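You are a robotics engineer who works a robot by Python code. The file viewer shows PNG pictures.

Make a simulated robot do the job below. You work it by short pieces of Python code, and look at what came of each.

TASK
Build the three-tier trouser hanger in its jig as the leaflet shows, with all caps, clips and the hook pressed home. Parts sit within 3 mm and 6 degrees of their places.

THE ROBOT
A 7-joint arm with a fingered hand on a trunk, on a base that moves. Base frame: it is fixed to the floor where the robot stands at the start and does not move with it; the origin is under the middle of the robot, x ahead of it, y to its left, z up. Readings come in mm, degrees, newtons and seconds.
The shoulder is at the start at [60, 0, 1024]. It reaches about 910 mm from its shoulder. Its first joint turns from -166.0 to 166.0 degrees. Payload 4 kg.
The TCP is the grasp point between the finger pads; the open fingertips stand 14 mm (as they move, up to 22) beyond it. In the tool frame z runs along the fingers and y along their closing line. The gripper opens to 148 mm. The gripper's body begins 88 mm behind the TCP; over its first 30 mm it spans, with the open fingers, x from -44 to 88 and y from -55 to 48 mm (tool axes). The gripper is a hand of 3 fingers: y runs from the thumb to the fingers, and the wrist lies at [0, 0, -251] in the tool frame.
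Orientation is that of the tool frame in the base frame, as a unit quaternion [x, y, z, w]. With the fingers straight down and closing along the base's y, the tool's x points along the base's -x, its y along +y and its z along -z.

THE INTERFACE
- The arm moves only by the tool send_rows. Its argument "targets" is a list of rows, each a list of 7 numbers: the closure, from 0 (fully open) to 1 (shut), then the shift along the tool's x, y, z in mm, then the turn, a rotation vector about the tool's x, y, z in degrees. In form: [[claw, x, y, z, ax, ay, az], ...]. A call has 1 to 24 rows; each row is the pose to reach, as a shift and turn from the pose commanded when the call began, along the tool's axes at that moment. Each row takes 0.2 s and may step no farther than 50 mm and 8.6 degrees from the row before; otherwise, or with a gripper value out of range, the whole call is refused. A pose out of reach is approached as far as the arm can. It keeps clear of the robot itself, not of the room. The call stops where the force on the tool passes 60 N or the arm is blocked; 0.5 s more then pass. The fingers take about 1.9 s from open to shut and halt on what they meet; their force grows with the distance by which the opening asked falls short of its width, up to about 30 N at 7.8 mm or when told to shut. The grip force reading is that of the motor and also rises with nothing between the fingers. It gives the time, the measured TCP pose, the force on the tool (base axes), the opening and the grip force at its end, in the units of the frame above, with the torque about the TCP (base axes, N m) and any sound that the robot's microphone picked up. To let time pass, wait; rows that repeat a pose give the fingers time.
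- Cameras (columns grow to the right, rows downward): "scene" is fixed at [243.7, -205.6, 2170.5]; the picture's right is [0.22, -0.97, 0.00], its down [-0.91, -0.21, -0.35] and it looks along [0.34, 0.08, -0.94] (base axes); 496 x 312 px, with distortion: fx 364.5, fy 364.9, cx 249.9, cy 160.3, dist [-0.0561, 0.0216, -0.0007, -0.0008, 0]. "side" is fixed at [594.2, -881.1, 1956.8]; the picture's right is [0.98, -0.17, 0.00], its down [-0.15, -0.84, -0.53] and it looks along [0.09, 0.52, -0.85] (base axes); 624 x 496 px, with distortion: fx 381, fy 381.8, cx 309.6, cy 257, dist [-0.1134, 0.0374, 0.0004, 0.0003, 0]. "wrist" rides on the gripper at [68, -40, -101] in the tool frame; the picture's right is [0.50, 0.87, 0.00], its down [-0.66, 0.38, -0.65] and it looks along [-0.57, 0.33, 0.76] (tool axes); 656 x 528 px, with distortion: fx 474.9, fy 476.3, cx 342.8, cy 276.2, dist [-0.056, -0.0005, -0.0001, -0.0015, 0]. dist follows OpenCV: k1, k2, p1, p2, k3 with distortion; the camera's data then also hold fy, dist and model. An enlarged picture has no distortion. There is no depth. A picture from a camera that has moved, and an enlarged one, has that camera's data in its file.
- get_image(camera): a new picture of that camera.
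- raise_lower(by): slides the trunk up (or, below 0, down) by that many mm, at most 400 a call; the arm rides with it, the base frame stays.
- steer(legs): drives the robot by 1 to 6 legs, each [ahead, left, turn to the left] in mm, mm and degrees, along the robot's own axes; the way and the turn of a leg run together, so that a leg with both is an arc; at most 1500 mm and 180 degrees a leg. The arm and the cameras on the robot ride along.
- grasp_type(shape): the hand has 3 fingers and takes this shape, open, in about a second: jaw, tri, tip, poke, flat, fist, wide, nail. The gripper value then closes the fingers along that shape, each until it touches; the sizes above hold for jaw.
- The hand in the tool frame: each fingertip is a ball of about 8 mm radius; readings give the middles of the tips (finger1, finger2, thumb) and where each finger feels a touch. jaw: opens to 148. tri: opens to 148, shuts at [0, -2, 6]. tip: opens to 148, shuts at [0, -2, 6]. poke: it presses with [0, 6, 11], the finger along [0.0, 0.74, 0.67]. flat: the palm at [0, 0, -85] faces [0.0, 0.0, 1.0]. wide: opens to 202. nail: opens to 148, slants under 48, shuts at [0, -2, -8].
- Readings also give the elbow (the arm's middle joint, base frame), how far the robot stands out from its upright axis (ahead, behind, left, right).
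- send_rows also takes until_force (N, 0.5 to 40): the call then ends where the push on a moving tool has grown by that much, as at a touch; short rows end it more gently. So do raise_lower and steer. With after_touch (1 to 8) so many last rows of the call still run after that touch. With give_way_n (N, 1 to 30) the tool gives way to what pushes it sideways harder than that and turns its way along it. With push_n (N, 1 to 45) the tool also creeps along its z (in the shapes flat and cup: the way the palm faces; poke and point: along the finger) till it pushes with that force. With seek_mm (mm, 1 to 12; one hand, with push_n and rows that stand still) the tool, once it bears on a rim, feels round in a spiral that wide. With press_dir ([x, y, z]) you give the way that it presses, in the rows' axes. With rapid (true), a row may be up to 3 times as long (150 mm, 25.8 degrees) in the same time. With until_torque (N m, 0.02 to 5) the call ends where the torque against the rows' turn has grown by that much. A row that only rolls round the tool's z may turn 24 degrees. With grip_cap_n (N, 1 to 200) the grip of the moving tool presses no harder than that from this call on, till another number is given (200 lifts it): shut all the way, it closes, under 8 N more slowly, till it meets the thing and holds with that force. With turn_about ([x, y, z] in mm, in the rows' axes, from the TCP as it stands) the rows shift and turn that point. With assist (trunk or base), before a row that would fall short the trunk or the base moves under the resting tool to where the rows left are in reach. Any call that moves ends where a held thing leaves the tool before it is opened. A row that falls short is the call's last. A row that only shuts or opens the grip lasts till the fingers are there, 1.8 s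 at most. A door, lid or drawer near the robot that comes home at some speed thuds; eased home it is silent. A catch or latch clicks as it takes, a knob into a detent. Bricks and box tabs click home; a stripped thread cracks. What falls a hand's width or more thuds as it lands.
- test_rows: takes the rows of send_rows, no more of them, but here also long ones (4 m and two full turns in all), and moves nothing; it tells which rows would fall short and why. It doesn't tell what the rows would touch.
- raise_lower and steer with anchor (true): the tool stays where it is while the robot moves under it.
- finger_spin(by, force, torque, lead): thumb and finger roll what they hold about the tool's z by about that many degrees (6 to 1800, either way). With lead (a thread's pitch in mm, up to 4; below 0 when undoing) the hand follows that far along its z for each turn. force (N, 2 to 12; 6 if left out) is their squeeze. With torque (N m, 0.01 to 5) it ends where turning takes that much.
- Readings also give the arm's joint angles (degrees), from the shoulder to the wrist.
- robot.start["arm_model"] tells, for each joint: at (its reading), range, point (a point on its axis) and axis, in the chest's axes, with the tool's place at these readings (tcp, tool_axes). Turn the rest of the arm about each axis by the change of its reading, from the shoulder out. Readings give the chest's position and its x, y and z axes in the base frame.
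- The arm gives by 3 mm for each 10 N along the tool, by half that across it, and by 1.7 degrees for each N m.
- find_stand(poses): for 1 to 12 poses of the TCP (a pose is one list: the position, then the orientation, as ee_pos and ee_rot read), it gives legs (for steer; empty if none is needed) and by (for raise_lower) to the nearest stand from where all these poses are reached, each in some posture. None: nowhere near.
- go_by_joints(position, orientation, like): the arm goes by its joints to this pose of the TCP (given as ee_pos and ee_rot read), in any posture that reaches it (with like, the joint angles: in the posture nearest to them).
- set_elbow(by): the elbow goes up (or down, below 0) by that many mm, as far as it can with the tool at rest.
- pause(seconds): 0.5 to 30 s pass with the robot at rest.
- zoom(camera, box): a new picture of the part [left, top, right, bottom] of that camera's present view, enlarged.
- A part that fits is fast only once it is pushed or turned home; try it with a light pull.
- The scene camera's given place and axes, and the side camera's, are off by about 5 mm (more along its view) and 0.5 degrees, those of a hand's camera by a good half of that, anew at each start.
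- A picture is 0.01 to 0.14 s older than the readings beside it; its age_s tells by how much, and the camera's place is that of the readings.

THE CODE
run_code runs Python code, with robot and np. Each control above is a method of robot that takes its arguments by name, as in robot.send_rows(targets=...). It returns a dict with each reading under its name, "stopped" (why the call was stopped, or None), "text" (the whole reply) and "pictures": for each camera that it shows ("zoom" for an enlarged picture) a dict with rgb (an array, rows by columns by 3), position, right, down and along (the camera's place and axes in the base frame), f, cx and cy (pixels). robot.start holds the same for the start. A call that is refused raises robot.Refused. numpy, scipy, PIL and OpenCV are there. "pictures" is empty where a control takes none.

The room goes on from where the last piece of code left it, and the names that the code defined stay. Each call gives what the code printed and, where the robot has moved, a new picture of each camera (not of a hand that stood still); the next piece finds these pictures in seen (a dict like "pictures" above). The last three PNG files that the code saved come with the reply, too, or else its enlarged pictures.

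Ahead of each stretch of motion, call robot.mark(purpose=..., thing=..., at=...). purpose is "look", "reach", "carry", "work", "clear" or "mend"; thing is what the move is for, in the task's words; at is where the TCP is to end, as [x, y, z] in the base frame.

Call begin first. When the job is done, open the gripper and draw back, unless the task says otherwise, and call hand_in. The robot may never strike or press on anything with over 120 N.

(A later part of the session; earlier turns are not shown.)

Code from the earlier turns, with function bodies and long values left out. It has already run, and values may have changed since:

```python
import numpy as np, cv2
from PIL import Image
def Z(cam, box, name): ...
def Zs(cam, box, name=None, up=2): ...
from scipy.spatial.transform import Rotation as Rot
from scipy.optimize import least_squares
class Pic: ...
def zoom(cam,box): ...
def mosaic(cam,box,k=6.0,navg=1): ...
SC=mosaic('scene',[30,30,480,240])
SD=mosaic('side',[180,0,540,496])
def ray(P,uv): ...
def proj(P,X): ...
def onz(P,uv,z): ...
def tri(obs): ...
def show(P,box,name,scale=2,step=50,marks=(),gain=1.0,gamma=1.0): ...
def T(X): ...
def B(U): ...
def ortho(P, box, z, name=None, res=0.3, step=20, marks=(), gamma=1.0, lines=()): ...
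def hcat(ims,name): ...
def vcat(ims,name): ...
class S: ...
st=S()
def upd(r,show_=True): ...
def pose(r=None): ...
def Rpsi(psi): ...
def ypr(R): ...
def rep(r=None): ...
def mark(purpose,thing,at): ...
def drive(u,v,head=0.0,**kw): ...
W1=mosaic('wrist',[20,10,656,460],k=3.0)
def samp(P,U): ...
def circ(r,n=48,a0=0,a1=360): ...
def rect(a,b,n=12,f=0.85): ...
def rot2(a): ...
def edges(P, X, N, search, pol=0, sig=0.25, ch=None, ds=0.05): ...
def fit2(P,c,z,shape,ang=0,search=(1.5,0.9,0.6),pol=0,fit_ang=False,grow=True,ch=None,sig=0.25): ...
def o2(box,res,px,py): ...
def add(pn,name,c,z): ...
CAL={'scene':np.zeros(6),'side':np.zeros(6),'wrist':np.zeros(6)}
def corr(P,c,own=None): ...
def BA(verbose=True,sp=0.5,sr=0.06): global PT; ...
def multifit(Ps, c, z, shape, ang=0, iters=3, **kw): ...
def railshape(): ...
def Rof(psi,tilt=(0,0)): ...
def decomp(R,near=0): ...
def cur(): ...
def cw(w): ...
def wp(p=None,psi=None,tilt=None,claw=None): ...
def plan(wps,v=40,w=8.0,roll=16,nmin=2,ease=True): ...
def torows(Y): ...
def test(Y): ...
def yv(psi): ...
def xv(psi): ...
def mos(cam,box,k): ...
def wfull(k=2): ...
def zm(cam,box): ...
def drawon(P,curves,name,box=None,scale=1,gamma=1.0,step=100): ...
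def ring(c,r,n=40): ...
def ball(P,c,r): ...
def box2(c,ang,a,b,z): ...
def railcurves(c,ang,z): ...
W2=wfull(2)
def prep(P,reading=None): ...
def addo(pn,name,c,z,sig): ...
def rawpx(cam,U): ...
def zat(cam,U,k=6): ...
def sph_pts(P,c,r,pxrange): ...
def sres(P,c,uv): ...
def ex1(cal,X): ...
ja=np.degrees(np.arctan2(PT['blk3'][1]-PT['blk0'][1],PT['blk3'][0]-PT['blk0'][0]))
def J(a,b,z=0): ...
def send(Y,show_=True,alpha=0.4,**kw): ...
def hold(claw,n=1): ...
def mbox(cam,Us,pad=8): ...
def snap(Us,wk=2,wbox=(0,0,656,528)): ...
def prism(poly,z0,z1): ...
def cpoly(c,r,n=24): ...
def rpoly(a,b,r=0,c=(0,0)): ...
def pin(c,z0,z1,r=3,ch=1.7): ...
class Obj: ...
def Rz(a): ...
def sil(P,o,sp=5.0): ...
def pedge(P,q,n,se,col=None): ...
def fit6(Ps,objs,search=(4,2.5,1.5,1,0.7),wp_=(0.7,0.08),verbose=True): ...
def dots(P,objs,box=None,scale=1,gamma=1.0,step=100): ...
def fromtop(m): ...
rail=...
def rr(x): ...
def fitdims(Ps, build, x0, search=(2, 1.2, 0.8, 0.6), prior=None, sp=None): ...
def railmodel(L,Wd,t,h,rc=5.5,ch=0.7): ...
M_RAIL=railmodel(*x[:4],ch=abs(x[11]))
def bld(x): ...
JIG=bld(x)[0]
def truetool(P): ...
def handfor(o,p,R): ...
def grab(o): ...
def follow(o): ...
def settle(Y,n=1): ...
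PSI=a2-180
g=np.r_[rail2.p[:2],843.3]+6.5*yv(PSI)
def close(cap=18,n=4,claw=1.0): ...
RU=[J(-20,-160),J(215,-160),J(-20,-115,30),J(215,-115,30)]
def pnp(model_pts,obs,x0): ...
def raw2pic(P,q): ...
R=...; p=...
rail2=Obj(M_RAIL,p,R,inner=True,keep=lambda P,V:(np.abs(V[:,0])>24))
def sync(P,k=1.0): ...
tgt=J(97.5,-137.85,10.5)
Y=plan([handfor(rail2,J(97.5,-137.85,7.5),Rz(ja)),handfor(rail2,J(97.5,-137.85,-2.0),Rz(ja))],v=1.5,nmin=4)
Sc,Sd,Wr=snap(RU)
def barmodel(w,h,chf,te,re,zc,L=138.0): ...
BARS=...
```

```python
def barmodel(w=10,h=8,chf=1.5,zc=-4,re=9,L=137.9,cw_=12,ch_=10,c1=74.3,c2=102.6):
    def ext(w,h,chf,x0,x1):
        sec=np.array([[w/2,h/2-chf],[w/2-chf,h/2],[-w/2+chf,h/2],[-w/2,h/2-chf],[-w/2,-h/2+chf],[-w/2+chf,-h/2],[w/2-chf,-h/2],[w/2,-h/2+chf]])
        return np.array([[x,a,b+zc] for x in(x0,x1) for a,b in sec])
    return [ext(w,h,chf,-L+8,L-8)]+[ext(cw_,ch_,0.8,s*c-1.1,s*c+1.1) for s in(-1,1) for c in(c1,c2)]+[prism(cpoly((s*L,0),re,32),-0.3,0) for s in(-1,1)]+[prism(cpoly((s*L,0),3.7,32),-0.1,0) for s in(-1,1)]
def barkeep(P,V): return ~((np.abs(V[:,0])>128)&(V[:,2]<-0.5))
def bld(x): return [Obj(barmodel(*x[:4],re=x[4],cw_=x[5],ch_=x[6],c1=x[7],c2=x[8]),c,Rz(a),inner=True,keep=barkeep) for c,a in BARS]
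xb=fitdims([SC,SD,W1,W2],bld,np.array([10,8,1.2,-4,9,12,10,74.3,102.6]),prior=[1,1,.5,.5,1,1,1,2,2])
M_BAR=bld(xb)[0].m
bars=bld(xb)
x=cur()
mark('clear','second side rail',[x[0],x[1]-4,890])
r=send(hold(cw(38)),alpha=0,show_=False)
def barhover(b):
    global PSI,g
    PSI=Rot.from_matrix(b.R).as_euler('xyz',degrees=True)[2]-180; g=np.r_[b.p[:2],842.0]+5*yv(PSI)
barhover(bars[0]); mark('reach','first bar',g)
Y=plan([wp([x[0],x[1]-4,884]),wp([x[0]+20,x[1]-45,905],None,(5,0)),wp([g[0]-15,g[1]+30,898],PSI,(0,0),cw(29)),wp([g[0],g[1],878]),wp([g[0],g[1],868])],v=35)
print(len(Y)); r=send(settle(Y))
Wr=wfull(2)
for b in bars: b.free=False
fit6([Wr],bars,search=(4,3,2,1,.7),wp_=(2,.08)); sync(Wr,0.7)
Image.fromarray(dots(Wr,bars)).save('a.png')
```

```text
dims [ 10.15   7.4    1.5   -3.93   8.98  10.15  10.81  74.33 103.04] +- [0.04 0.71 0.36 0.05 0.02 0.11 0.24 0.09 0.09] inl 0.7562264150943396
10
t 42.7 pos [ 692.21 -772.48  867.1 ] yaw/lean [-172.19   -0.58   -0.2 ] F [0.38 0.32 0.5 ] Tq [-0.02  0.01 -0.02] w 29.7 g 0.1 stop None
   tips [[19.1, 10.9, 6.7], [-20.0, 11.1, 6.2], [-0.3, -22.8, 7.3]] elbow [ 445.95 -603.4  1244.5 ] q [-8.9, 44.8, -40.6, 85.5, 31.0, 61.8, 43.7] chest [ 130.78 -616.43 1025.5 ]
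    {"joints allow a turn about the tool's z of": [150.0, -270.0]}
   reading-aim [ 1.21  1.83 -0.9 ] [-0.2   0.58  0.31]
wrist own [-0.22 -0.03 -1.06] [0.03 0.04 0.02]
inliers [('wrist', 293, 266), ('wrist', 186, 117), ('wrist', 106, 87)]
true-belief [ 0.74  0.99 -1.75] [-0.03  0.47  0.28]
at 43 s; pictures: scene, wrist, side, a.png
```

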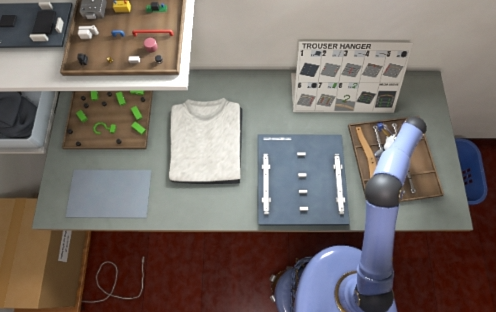

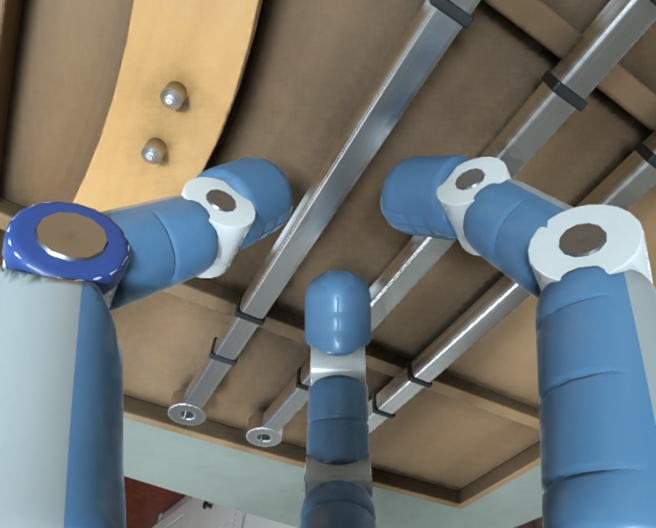

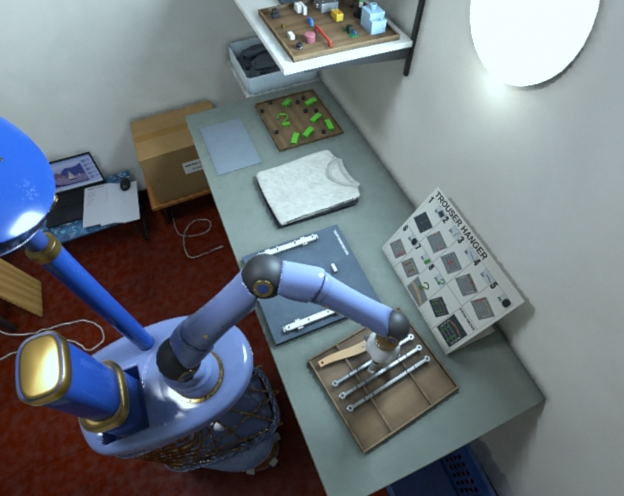

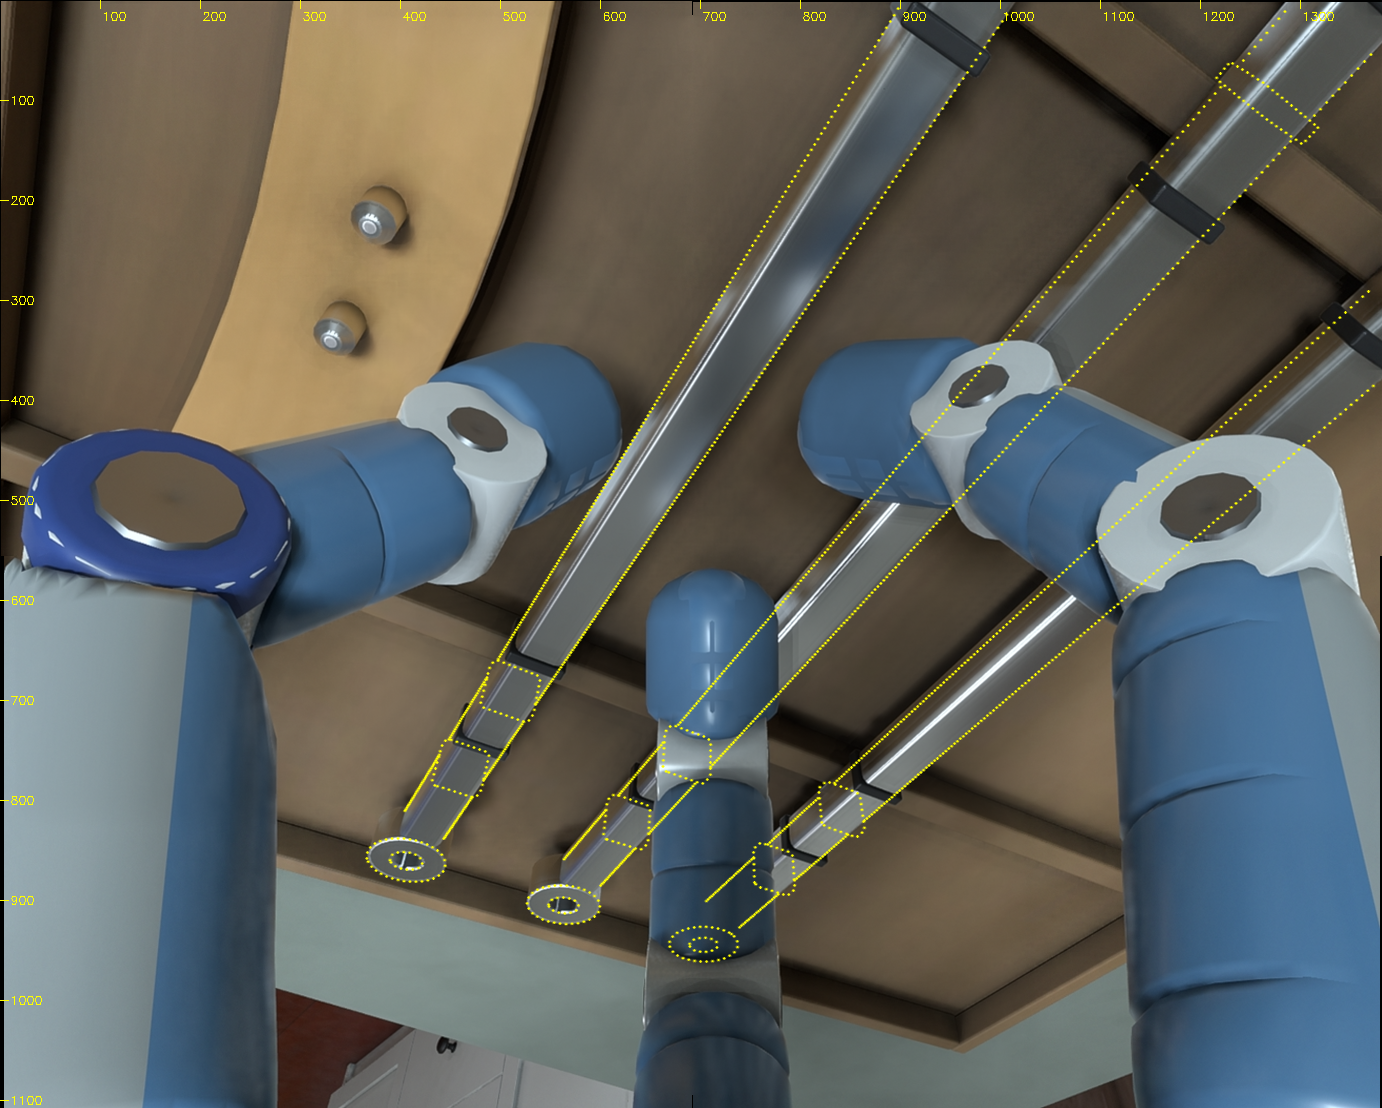

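```python
xb=fitdims([SC,SD,W1,W2,Wr],bld,np.array([10,8,1.2,-4,9,12,10,60.5,89.2]),prior=[1,1,.5,.5,1,1,1,2,2])
bars=bld(xb); M_BAR=bars[0].m
for b in bars: b.free=False
fit6([Wr],bars,search=(2,1,.7),wp_=(2,.08))
def sync(P,k=1.0,kr=0.0):
    p,R=truetool(P); x=cur(); Rb=Rof(x[3],x[4:6]); dv=Rot.from_matrix(R@Rb.T).as_rotvec(); print('true-belief',p-x[:3],np.degrees(dv))
    st.cmd=(x[:3]+k*(p-x[:3]),Rot.from_rotvec(kr*dv).as_matrix()@Rb)
sync(Wr,0.3,0.6)
Image.fromarray(dots(Wr,bars,[250,0,1384,1000],.9)).save('a.png')
r=send(plan([wp([g[0],g[1],857],PSI,(0,0)),wp(g)],v=6),until_force=4,alpha=0)
Wq=mos('wrist',[100,0,656,480],2); fit6([Wq],bars,search=(3,2,1,.7),wp_=(2,.08)); print(truetool(Wq)[0],g)
```

```text
dims [ 9.85  8.46  0.97 -4.66  8.98 11.52 11.15 60.58 89.19] +- [0.03 0.71 0.35 0.03 0.02 0.08 0.13 0.04 0.04] inl 0.7843876958792804
wrist own [ 0.53  0.29 -0.39] [0.08 0.04 0.04]
inliers [('wrist', 317, 284), ('wrist', 256, 213), ('wrist', 195, 184)]
true-belief [1.   0.69 0.09] [0.02 0.47 0.29]
t 44.3 pos [ 688.42 -775.62  843.2 ] yaw/lean [-172.78    0.      0.  ] F [ 0.   0.  -0.3] Tq [-0.03 -0.   -0.02] w 29.7 g 0.1 stop None
   tips [[19.1, 10.9, 6.7], [-20.0, 11.1, 6.2], [-0.3, -22.8, 7.3]] elbow [ 453.37 -598.72 1235.5 ] q [-9.0, 46.7, -40.8, 87.7, 33.8, 58.5, 41.7] chest [ 131.39 -615.55 1026.1 ]
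    {"joints allow a turn about the tool's z of": [150.0, -270.0]}
   reading-aim [-2.57 -1.31  1.2 ] [ 0.    0.   -0.28]
wrist own [ 1.43  0.98 -0.87] [0.07 0.06 0.09]
inliers [('wrist', 408, 378), ('wrist', 291, 248), ('wrist', 201, 183)]
[ 690.04 -775.    842.89] [ 691.   -774.31  842.  ]
at 44 s; pictures: scene, wrist, side, a.png
```

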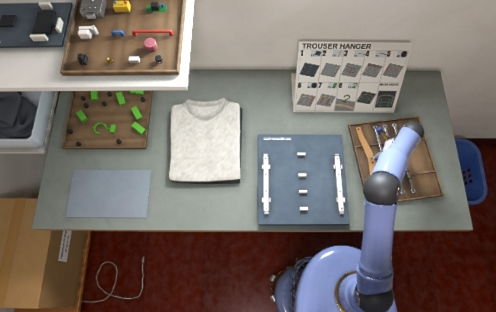

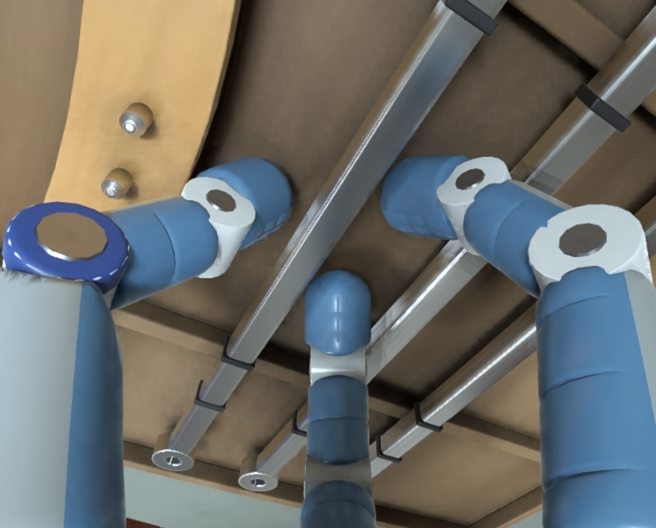

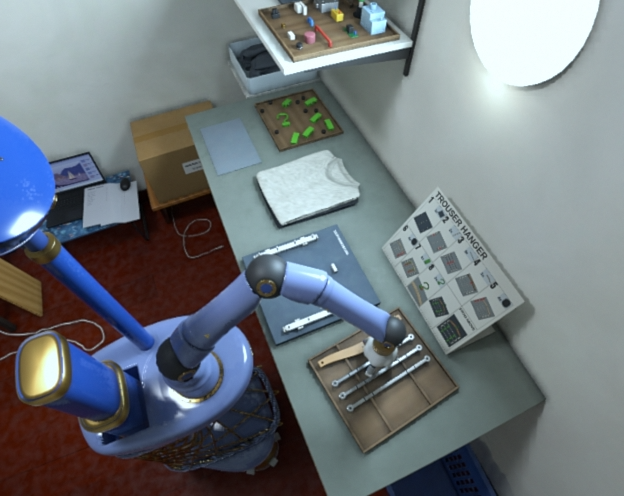

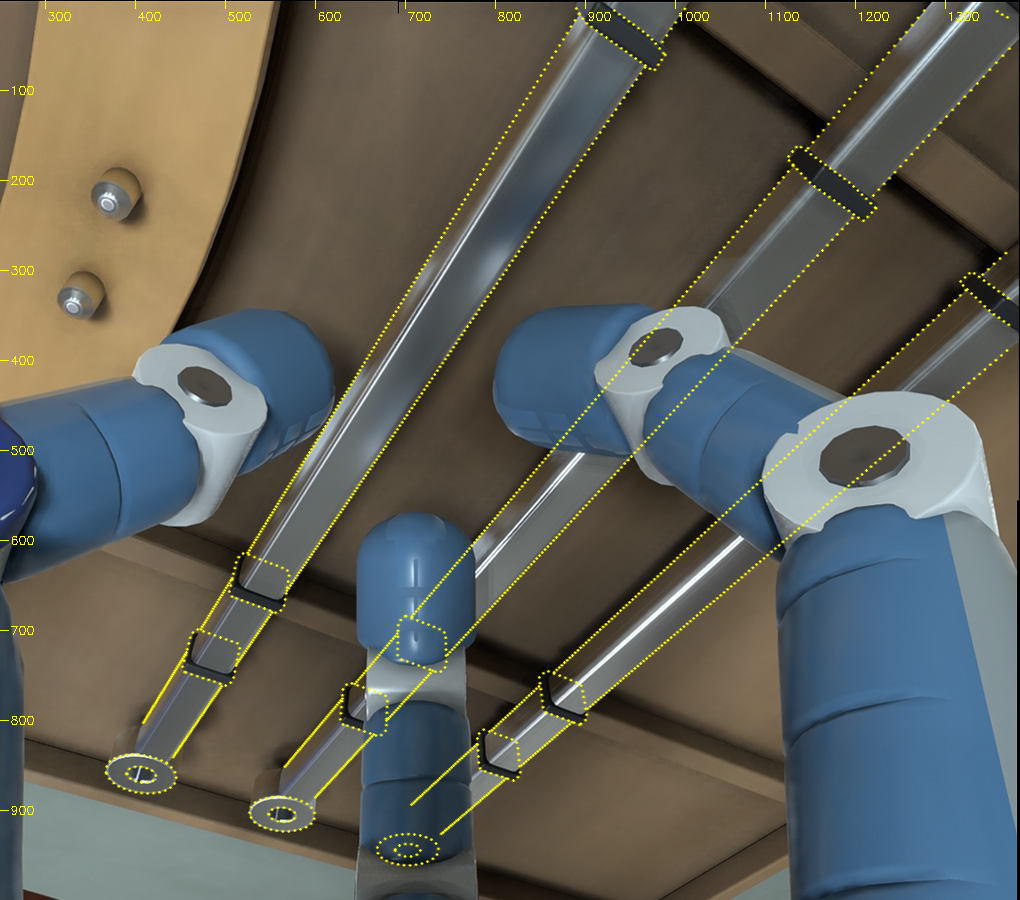

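```python
r=close(10)
Wq=mos('wrist',[100,0,656,480],2)
bar=Obj(M_BAR,bars[0].p,bars[0].R,inner=True,keep=lambda P,V:barkeep(P,V)&(np.abs(V[:,0])>22))
fit6([Wq],[bar]+bars[1:],search=(3,2,1,.7),wp_=(2,.08))
Image.fromarray(dots(Wq,[bar]+bars[1:])).save('a.png')
```

```text
t 46.1 pos [ 688.54 -775.55  843.3 ] yaw/lean [-172.78    0.      0.  ] F [0.16 0.27 0.1 ] Tq [-0.02  0.01 -0.02] w 9.4 g 10.3 stop None
   tips [[6.2, 5.0, 4.9], [-6.0, 5.1, 4.9], [-0.3, -15.7, 5.9]] elbow [ 453.37 -598.72 1235.5 ] q [-9.0, 46.6, -40.8, 87.7, 33.8, 58.4, 41.7] chest [ 131.39 -615.55 1026.1 ]
    {'mean force': [-0.1, 0.18, 0.02], 'touch': [[3.9, 2.0, 4.7], [-4.4, 2.3, 4.9], [0.1, -10.3, 6.6]], "joints allow a turn about the tool's z of": [150.0, -270.0]}
obj [ 690.43 -770.33  839.3 ] rpy [0.41 0.48 7.39] +- [0.12 0.21 0.42 0.99 0.28 0.08]
wrist own [ 1.22  0.94 -1.26] [-0.01  0.07  0.09]
inliers [('wrist', 289, 251), ('wrist', 274, 237), ('wrist', 178, 167)]
at 46 s; pictures: scene, wrist, side, a.png
```

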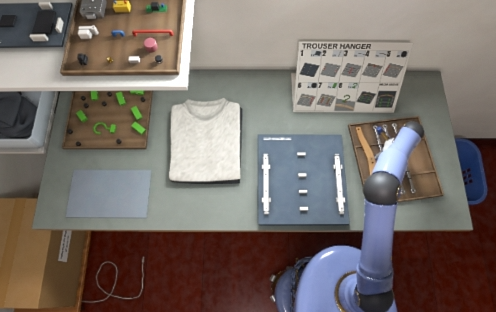

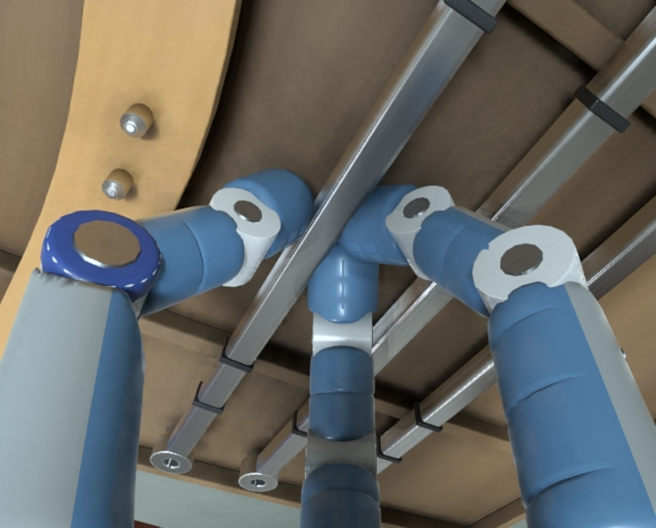

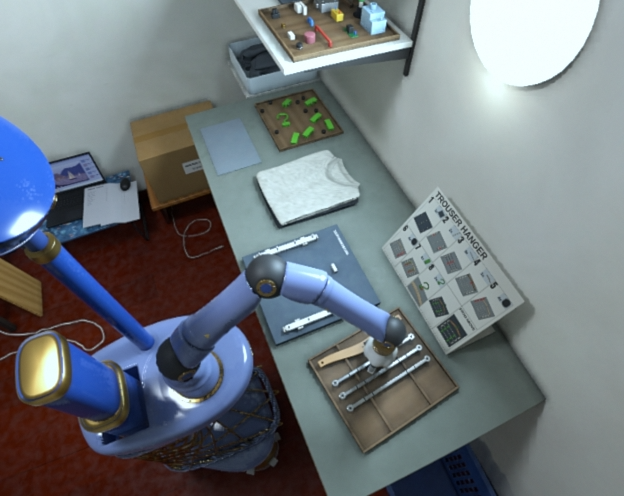

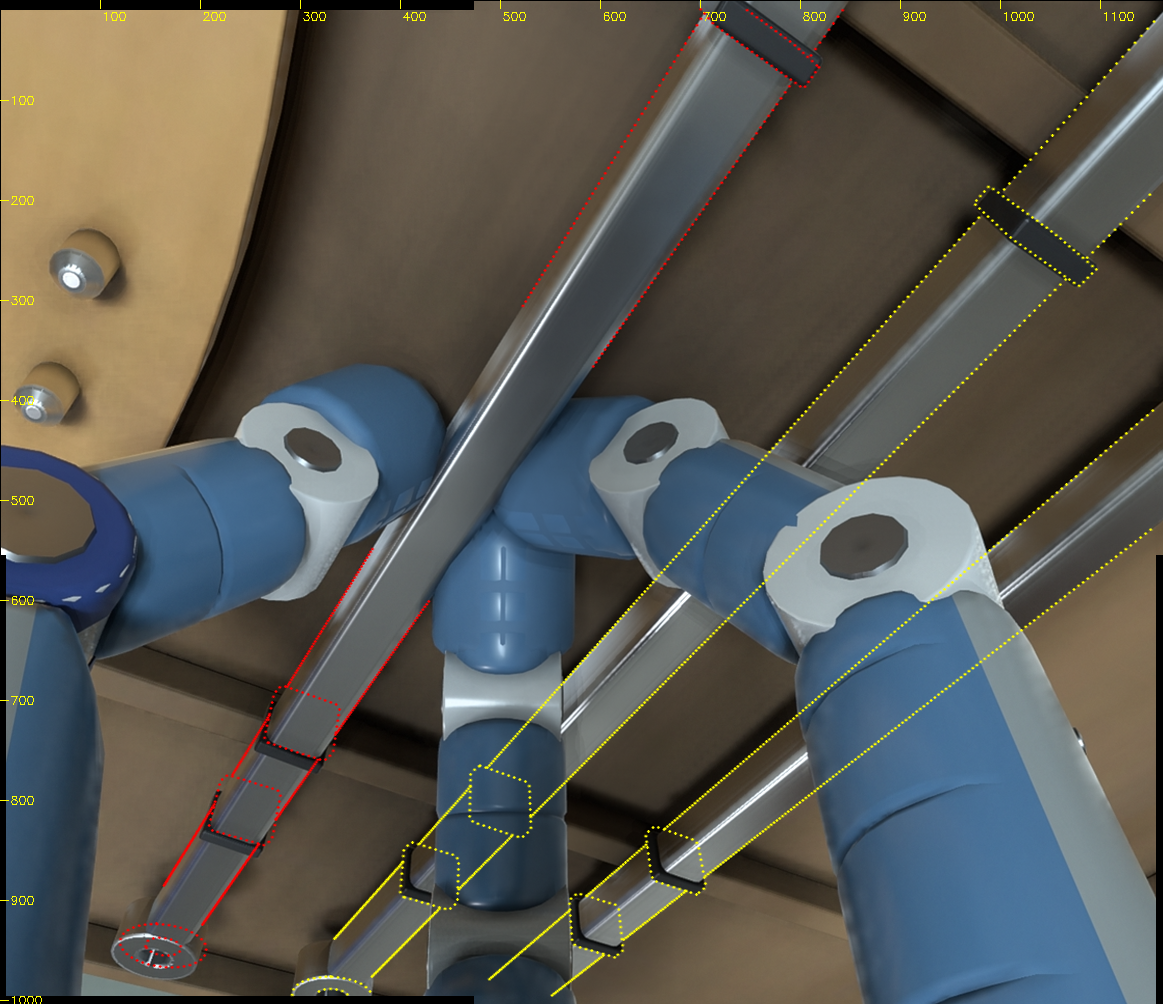

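```python
def barmodel2(L=137.9):
    m=barmodel(9.9,9.2,1.2,-4.66)
    return [m[0]]+[prism(rpoly(2.3,11,0,(s*c,0)),0.2,0.85) for s in(-1,1) for c in(60.58,89.19)]+m[5:]
M_BAR=barmodel2()
for b in bars: b.m=M_BAR
bar.m=M_BAR; bar.p=bars[0].p.copy(); bar.R=bars[0].R.copy(); bar.prior=[2,2,.5,3,.2,1]
fit6([Wq],[bar]+bars[1:],search=(2,1.5,1,.7),wp_=(2,.08)); bar.prior=None
sync(Wq,1,0); grab(bar); print(bar.rel[0])
def carrybar(o,a,ztop=34,ang=90):
    w_=handfor(o,J(a,0,ztop),Rz(ja+ang)); h,ps,tl=w_[:3]; x=cur()
    Y=plan([wp([x[0],x[1],x[2]+32]),wp([x[0]-6,x[1]+40,912],x[3]+8),wp([h[0]+10,h[1]-45,915],ps-5,tl),wp(h+[0,0,9],ps),wp(h)],v=35,w=8)
    print(len(Y),w_); r=send(settle(Y)); follow(o); return r
mark('carry','first bar',J(130,0,10)+[5,0,0])
r=carrybar(bar,130)
```

```text
obj [ 690.85 -769.17  841.32] rpy [-3.03  0.14  7.51] +- [0.14 0.14 0.28 0.63 0.15 0.06]
wrist own [ 0.9   1.03 -0.81] [0.07 0.05 0.1 ]
inliers [('wrist', 313, 275), ('wrist', 266, 241), ('wrist', 189, 167)]
true-belief [-1.28 -0.55  1.02] [ 0.03  0.07 -0.09]
[ 1.86 -5.5   1.7 ]
17 (array([ 628.07, -445.98,  891.06]), np.float64(-89.94824643407372), array([0.14, 3.03]), None)
t 49.9 pos [ 627.08 -446.49  889.9 ] yaw/lean [-90.27  -2.94   0.01] F [-0.23 -0.56 -1.  ] Tq [-0.02 -0.01 -0.01] w 9.5 g 10.4 stop None
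   tips [[6.3, 4.6, 6.0], [-5.1, 4.6, 5.3], [0.0, -17.0, 5.9]] elbow [ 359.97 -505.51 1296.7 ] q [-37.6, 30.9, -22.3, 96.6, 14.3, 58.1, 10.0] chest [ 130.49 -616.37 1025.  ]
    {'touch': [[4.3, 0.6, 5.2], [-3.1, 1.5, 5.6], [0.2, -11.1, 4.9]], "joints allow a turn about the tool's z of": [200.0, -240.0]}
   reading-aim [-0.99 -0.5  -1.16] [-0.15 -0.1  -0.32]
at 50 s; pictures: scene, wrist, side
```

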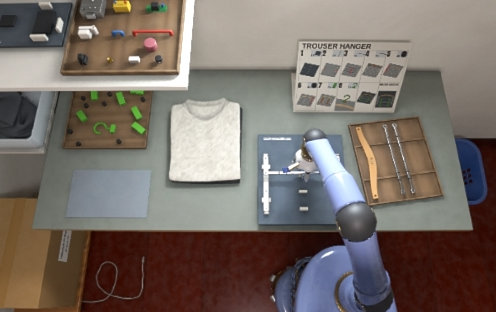

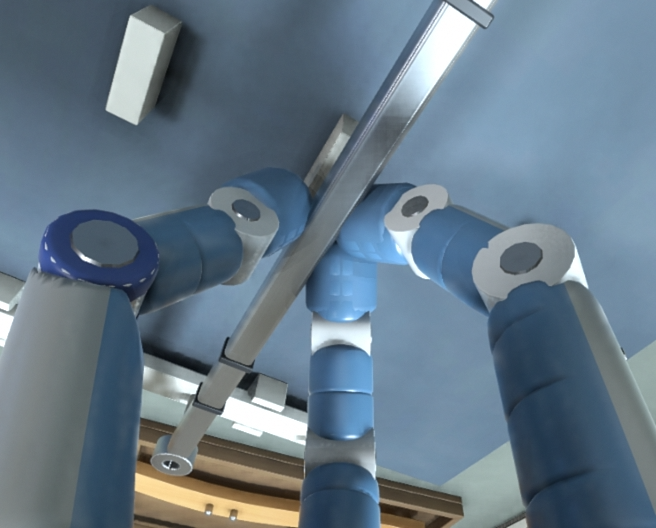

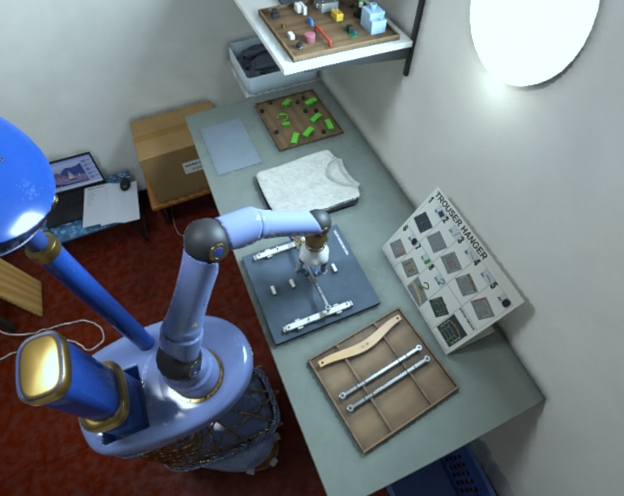

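```python
RL=Obj(M_RAIL,rail.p,rail.R,inner=True,prior=[1,1,.2,.3,.1,.3]); RR=Obj(M_RAIL,rail2.p,rail2.R,inner=True,prior=[1,1,.2,.3,.1,.3])
JU=[J(-20,160),J(215,160),J(-20,-160),J(215,-160),J(215,160,40),J(215,-160,40)]
def look(objs,search=(3,2,1.5,1,.7),wk=2):
    global Sc,Sd,Wr
    Sc,Sd,Wr=snap(JU,wk); fit6([Sc,Sd,Wr],objs,search=search,wp_=(1.5,.08))
def ends(o,a,L=137.9):
    # eye middles against the pins, in the jig
    out=[]
    for Rr in (RL,RR):
        pn=Rr.p+Rr.R@[a-97.5,0,16.75]; e=min([o.p+o.R@[s*L,0,0] for s in(-1,1)],key=lambda e:np.linalg.norm(e-pn)); out.append((e,pn)); print('eye-pin',e-pn)
    return out
def views(objs,name='a.png'):
    hcat([dots(Wr,objs,[200,0,1200,1050],.75),np.vstack([dots(Sc,objs,None,1.0)[:,:1000],dots(Sd,objs,None,1.0)[:,:1000]]) if Sc.rgb.shape[1]==Sd.rgb.shape[1] else vstack2([dots(Sc,objs,None,1.2),dots(Sd,objs,None,1.1)])],name)
def vstack2(ims):
    w=max(i.shape[1] for i in ims); return np.vstack([np.pad(i,((0,4),(0,w-i.shape[1]),(0,0))) for i in ims])
look([bar,RL,RR,JIG]); ends(bar,130); views([bar,RL,RR,JIG])
```

```text
obj [ 620.44 -442.56  889.82] rpy [-4.77  1.   90.05] +- [0.07 0.06 0.16 0.08 0.55 0.03]
obj [ 590.28 -305.83  856.2 ] rpy [0.2  0.05 0.05] +- [0.08 0.03 0.08 0.23 0.06 0.02]
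obj [ 589.84 -581.55  855.87] rpy [ 0.01 -0.1   0.  ] +- [0.07 0.05 0.11 0.25 0.06 0.03]
wrist own [-0.22  1.55  0.52] [-0.01  0.04 -0.05]
inliers [('scene', 118, 76), ('scene', 204, 190), ('scene', 43, 32), ('scene', 78, 69), ('side', 176, 92), ('side', 182, 152), ('side', 269, 241), ('side', 115, 104), ('wrist', 277, 218), ('wrist', 79, 74), ('wrist', 87, 85)]
eye-pin [-2.48  1.18 14.49]
eye-pin [-1.75  1.11 19.55]
at 50 s; pictures: a.png
```

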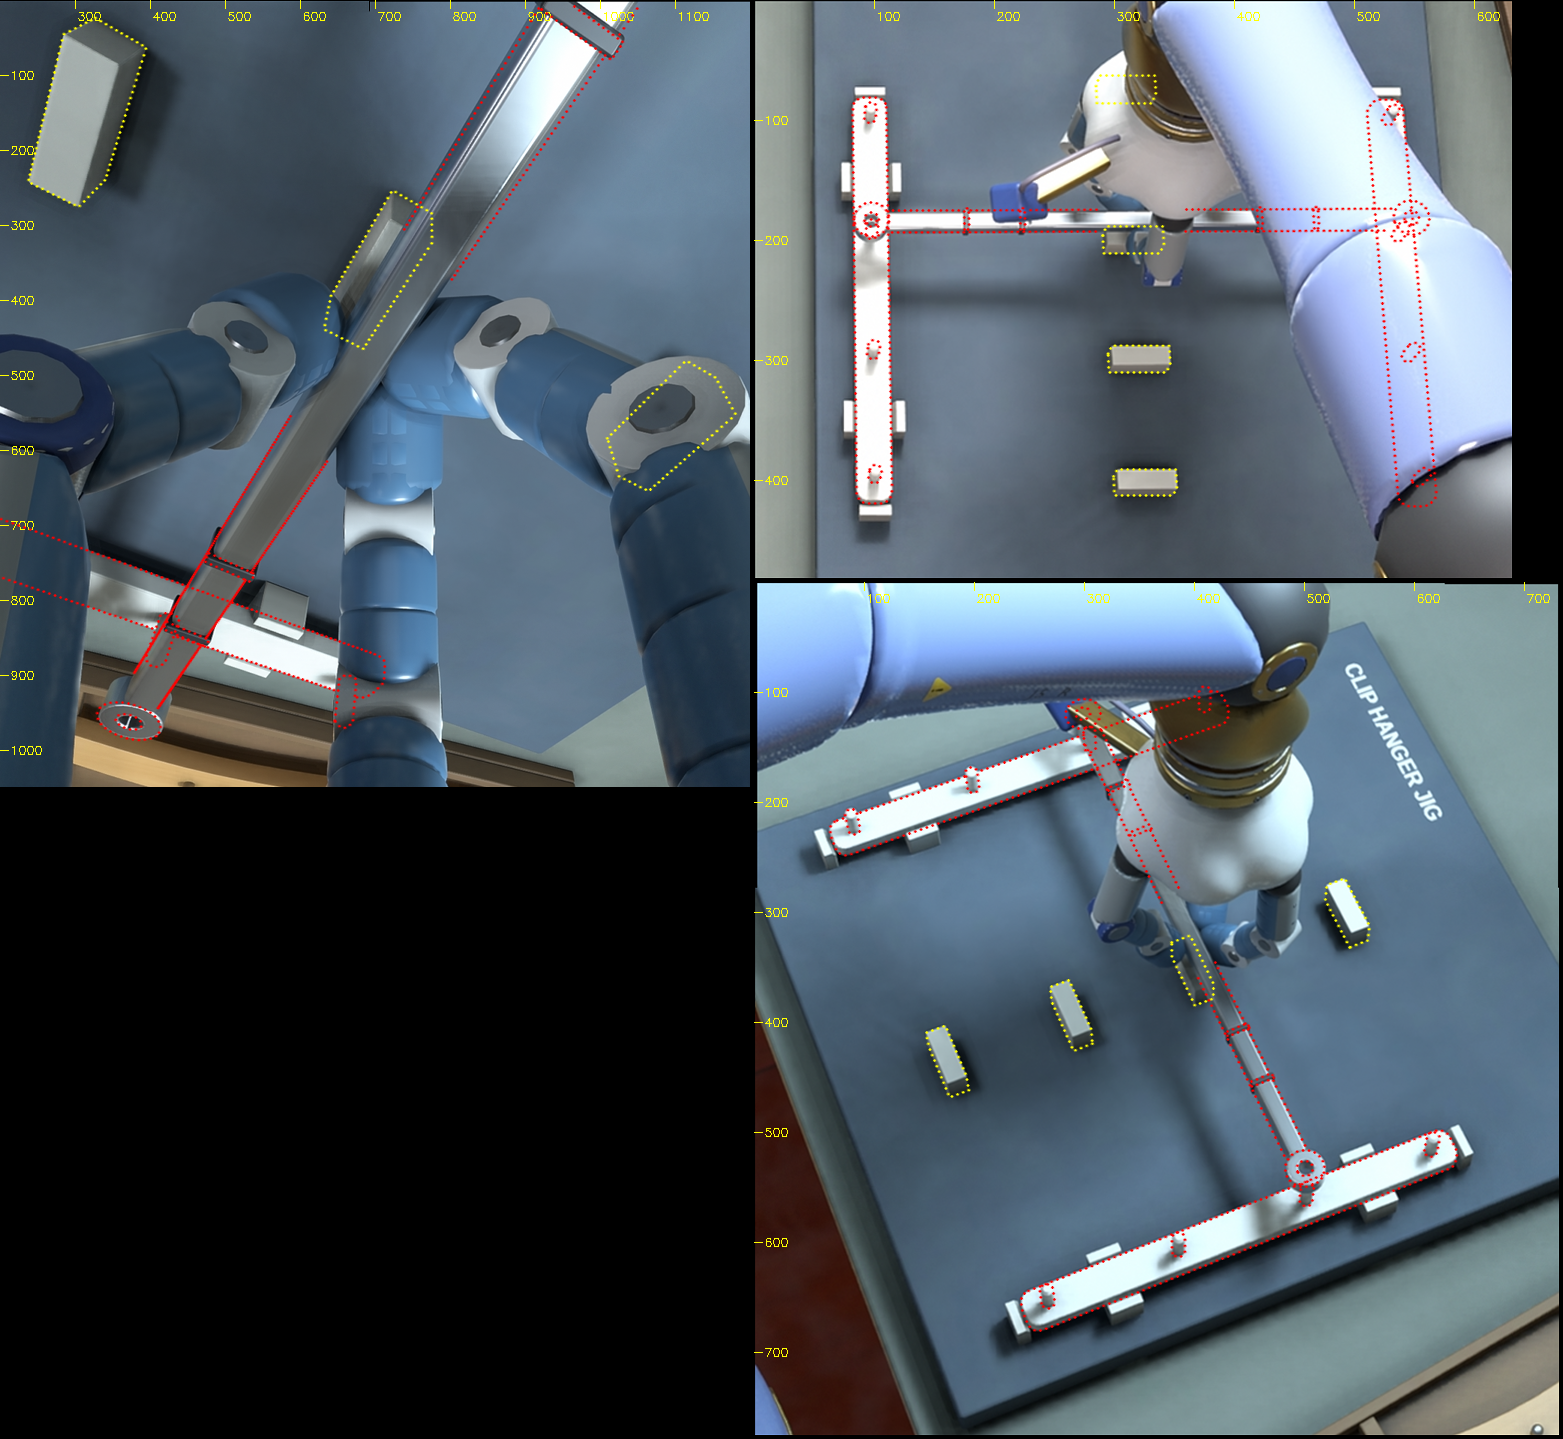

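```python
def around(P,X,half,objs,size=420,gamma=1.0):
    q=proj(P,B(X)); h=half*P.f/np.linalg.norm(B(X)-P.pos)
    return dots(P,objs,[q[0]-h,q[1]-h,q[0]+h,q[1]+h],size/(2*h),gamma=gamma,step=0)
def cyl(o,s,te=9.4): 
    return Obj([prism(cpoly((s*137.9,0),9,32),-te,0)],o.p,o.R,free=False)
eL,eR=[e for e,p in ends(bar,130)]
Wz=zat('wrist',eR,5); corr(Wz,CAL['wrist'],Wr.own)
vcat([np.hstack([around(Sc,eL,20,[],420,2)[:415,:415],around(Sd,eR,20,[])[:415,:415],around(Wz,eR,20,[])[:415,:415]]),
      np.hstack([around(Sc,eL,20,[bar,RL],420,2)[:415,:415],around(Sd,eR,20,[bar,cyl(bar,-1)])[:415,:415],around(Wz,eR,20,[bar,cyl(bar,-1)])[:415,:415]])],'a.png')
```

```text
eye-pin [-2.48  1.18 14.49]
eye-pin [-1.75  1.11 19.55]
Traceback (most recent call last):
  File "code45", line 9, in <module>
    vcat([np.hstack([around(Sc,eL,20,[],420,2)[:415,:415],around(Sd,eR,20,[])[:415,:415],around(Wz,eR,20,[])[:415,:415]]),
          ~~~~~~~~~^^^^^^^^^^^^^^^^^^^^^^^^^^^^^^^^^^^^^^^^^^^^^^^^^^^^^^^^^^^^^^^^^^^^^^^^^^^^^^^^^^^^^^^^^^^^^^^^^^^^^^
ValueError: all the input array dimensions except for the concatenation axis must match exactly, but along dimension 0, the array at index 0 has size 414 and the array at index 1 has size 415
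at 50 s; pictures: 307_zoom.png
```

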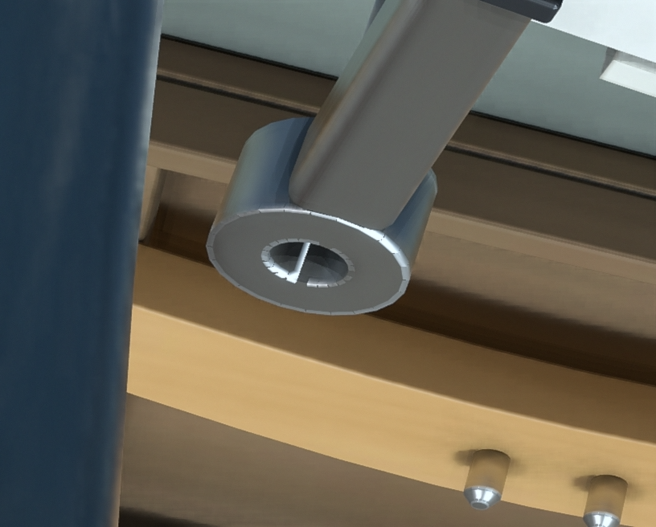

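```python
def around(P,X,half,objs,size=420,gamma=1.0):
    q=proj(P,B(X)); h=int(half*P.f/np.linalg.norm(B(X)-P.pos)); l,t=int(q[0])-h,int(q[1])-h
    im=dots(P,objs,[l,t,l+2*h,t+2*h],size/(2*h),gamma=gamma,step=0); out=np.zeros((size,size,3),np.uint8); out[:im.shape[0],:im.shape[1]]=im[:size,:size]; return out
vcat([np.hstack([around(Sc,eL,20,[],420,2),around(Sd,eR,20,[]),around(Wz,eR,20,[])]),
      np.hstack([around(Sc,eL,20,[bar,RL],420,2),around(Sd,eR,20,[bar,cyl(bar,-1)]),around(Wz,eR,20,[bar,cyl(bar,-1)])])],'a.png')
```

```text
at 50 s; pictures: a.png
```

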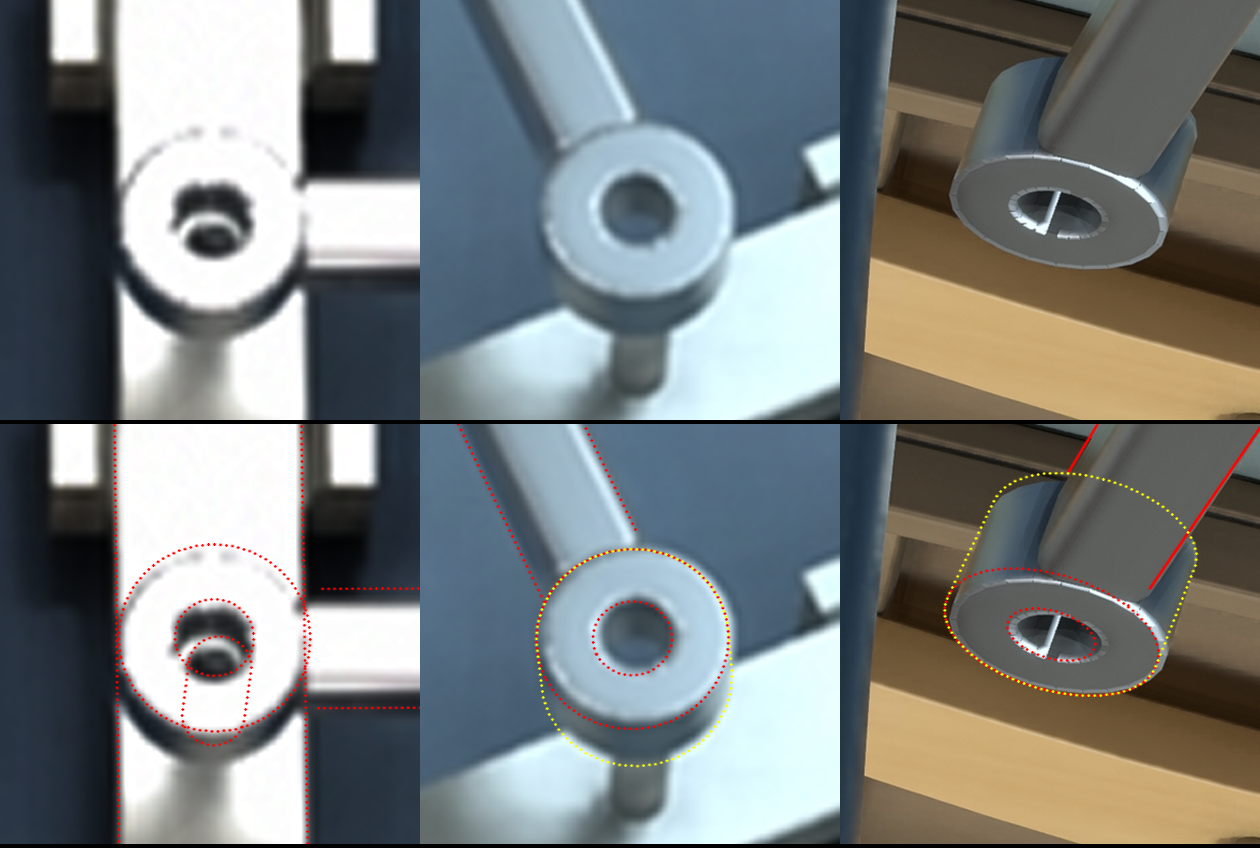

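```python
def eyemodel(te=8,re=9,rh=3.65,zc=0.3,L=137.9,cwid=10.6):
    return [prism(cpoly((s*L,0),re,32),-te,-0.3) for s in(-1,1)]+[prism(cpoly((s*L,0),re-0.1,32),-0.35,-0.25) for s in(-1,1)]+[prism(cpoly((s*L,0),rh,32),-0.4,-0.3) for s in(-1,1)]+[prism(rpoly(2.3,cwid,0,(s*c,0)),zc-0.3,zc) for s in(-1,1) for c in(60.58,89.19)]
def eyekeep(P,V): return ~((np.abs(np.abs(V[:,0])-131)<5)&(np.abs(V[:,1])<7)&(V[:,2]<-1))
pb,Rb=bar.p.copy(),bar.R.copy()
Wz.cam='wrist'
def bld(x): return [Obj(eyemodel(x[6],x[7],x[8],x[9],cwid=x[10]),pb+x[:3],Rot.from_rotvec(np.radians(x[3:6])).as_matrix()@Rb,inner=True,keep=eyekeep)]+[Obj(eyemodel(x[6],x[7],x[8],x[9],cwid=x[10]),c,Rz(a),inner=True,keep=lambda P,V:eyekeep(P,V)&(P in (SC,SD,W1,W2))) for c,a in BARS]
def bld2(x):
    o=bld(x); o[0].keep=lambda P,V:eyekeep(P,V)&(P in (Sc,Sd,Wr,Wz))&~((P is Sc)&(V[:,0]<0))&~((P is Sd)&(V[:,0]>0)); return o
x=fitdims([Sc,Sd,Wr,Wz,SC,SD,W1,W2],bld2,np.array([0.3,0,0.3,0,4,0,8,9,3.65,0.3,10.6]),prior=[2,2,2,1,8,1,2,1,1,1,2],search=(1.5,1,.7,.5))
o=bld2(x)[0]; print(o.p,Rot.from_matrix(o.R).as_euler('xyz',degrees=True)); ends(o,130)
vcat([np.hstack([around(Sc,eL,20,[o],420,2),around(Sd,eR,20,[o]),around(Wz,eR,20,[o])]),np.hstack([around(Wr,o.p+o.R@[s,0,0],14,[o]) for s in(60,-60,-89)])],'a.png')
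```

```text
dims [-0.05  0.17  0.75  0.16  4.3   0.22  8.82  9.05  3.45  0.73 10.87] +- [0.08 0.04 0.19 0.08 0.41 0.03 0.13 0.02 0.03 0.06 0.09] inl 0.7436267436267436
[ 620.39 -442.39  890.57] [-0.48  0.83 90.34]
eye-pin [-3.22  1.35 15.66]
eye-pin [-1.1   1.27 19.88]
at 50 s; pictures: a.png
```

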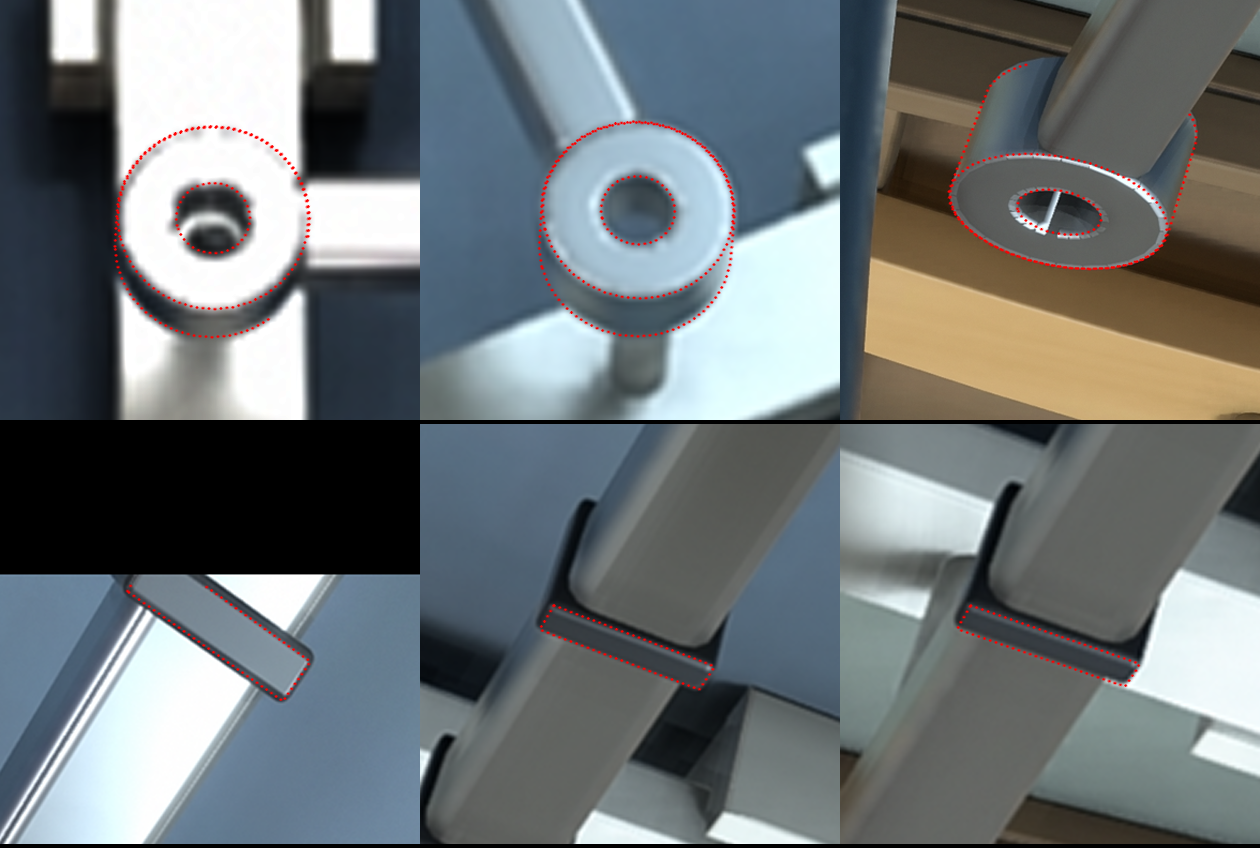

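```python
M_EYE=eyemodel(8.85,9.03,3.5,0.73,cwid=10.9)
M_BAR=[barmodel(9.2,9,1.4,-4.5)[0]]+M_EYE[2:]
bar.p,bar.R=o.p,o.R; bar.m=M_EYE
def bkeep(P,V): return eyekeep(P,V)&~((P.cam=='side')&(V[:,0]*np.sign(bar.R[1,0])>0))
bar.keep=bkeep
RL.free=RR.free=False
def bartarget(a,dz):
    pl=RL.p+RL.R@[a-97.5,0,16.75]; pr=RR.p+RR.R@[a-97.5,0,16.75]; d=pl-pr
    return np.r_[((pl+pr)/2)[:2],856.0+dz], Rz(np.degrees(np.arctan2(d[1],d[0])))
sync(Wr); grab(bar)
r=send(settle(plan([handfor(bar,*bartarget(130,27.5))],v=2.5,w=1,nmin=3)),alpha=0); follow(bar)
def lookbar(a):
    global Wz
    look([bar,RL,RR,JIG],search=(2.5,1.5,1,.7,.5)); E=ends(bar,a); sync(Wr); grab(bar)
    vcat([np.hstack([around(Sc,E[0][0],20,[bar],420,2),around(Sd,E[1][0],20,[bar]),around(Wr,E[1][0],20,[bar])]),np.hstack([around(Sc,E[0][0],20,[],420,2),around(Sd,E[1][0],20,[]),around(Wr,E[1][0],20,[])])],'a.png'); return E
E=lookbar(130)
```

```text
true-belief [-0.67  2.07 -0.15] [-0.11  0.01 -0.14]
t 51.2 pos [ 628.82 -446.98  883.5 ] yaw/lean [-90.25  -3.44   0.63] F [-0.72 -0.45 -0.8 ] Tq [ 0.01 -0.01 -0.03] w 9.5 g 9.5 stop None
   tips [[6.3, 4.6, 6.0], [-5.1, 4.6, 5.3], [0.0, -17.0, 5.9]] elbow [ 364.93 -503.55 1294.3 ] q [-36.3, 31.9, -21.8, 96.2, 15.3, 57.9, 8.8] chest [ 130.51 -616.27 1025.  ]
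    {'touch': [[4.2, 0.1, 4.8], [-2.6, 1.0, 4.6], [0.1, -10.7, 5.6]], "joints allow a turn about the tool's z of": [200.0, -240.0]}
   reading-aim [-0.34 -1.51  0.2 ] [-0.31 -0.05  0.2 ]
obj [ 623.69 -444.05  884.18] rpy [-0.26  0.27 90.27] +- [0.1  0.05 0.23 0.11 0.66 0.04]
wrist own [0.89 0.66 0.2 ] [0.01 0.04 0.01]
inliers [('scene', 85, 57), ('scene', 201, 186), ('scene', 24, 20), ('scene', 78, 68), ('side', 80, 64), ('side', 190, 153), ('side', 266, 237), ('side', 112, 102), ('wrist', 94, 88), ('wrist', 83, 81), ('wrist', 93, 89)]
eye-pin [ 0.25 -0.3  10.62]
eye-pin [ 2.04 -0.4  12.15]
true-belief [ 1.08 -0.51  0.7 ] [-0.37  0.01  0.29]
at 51 s; pictures: scene, wrist, side, a.png
```

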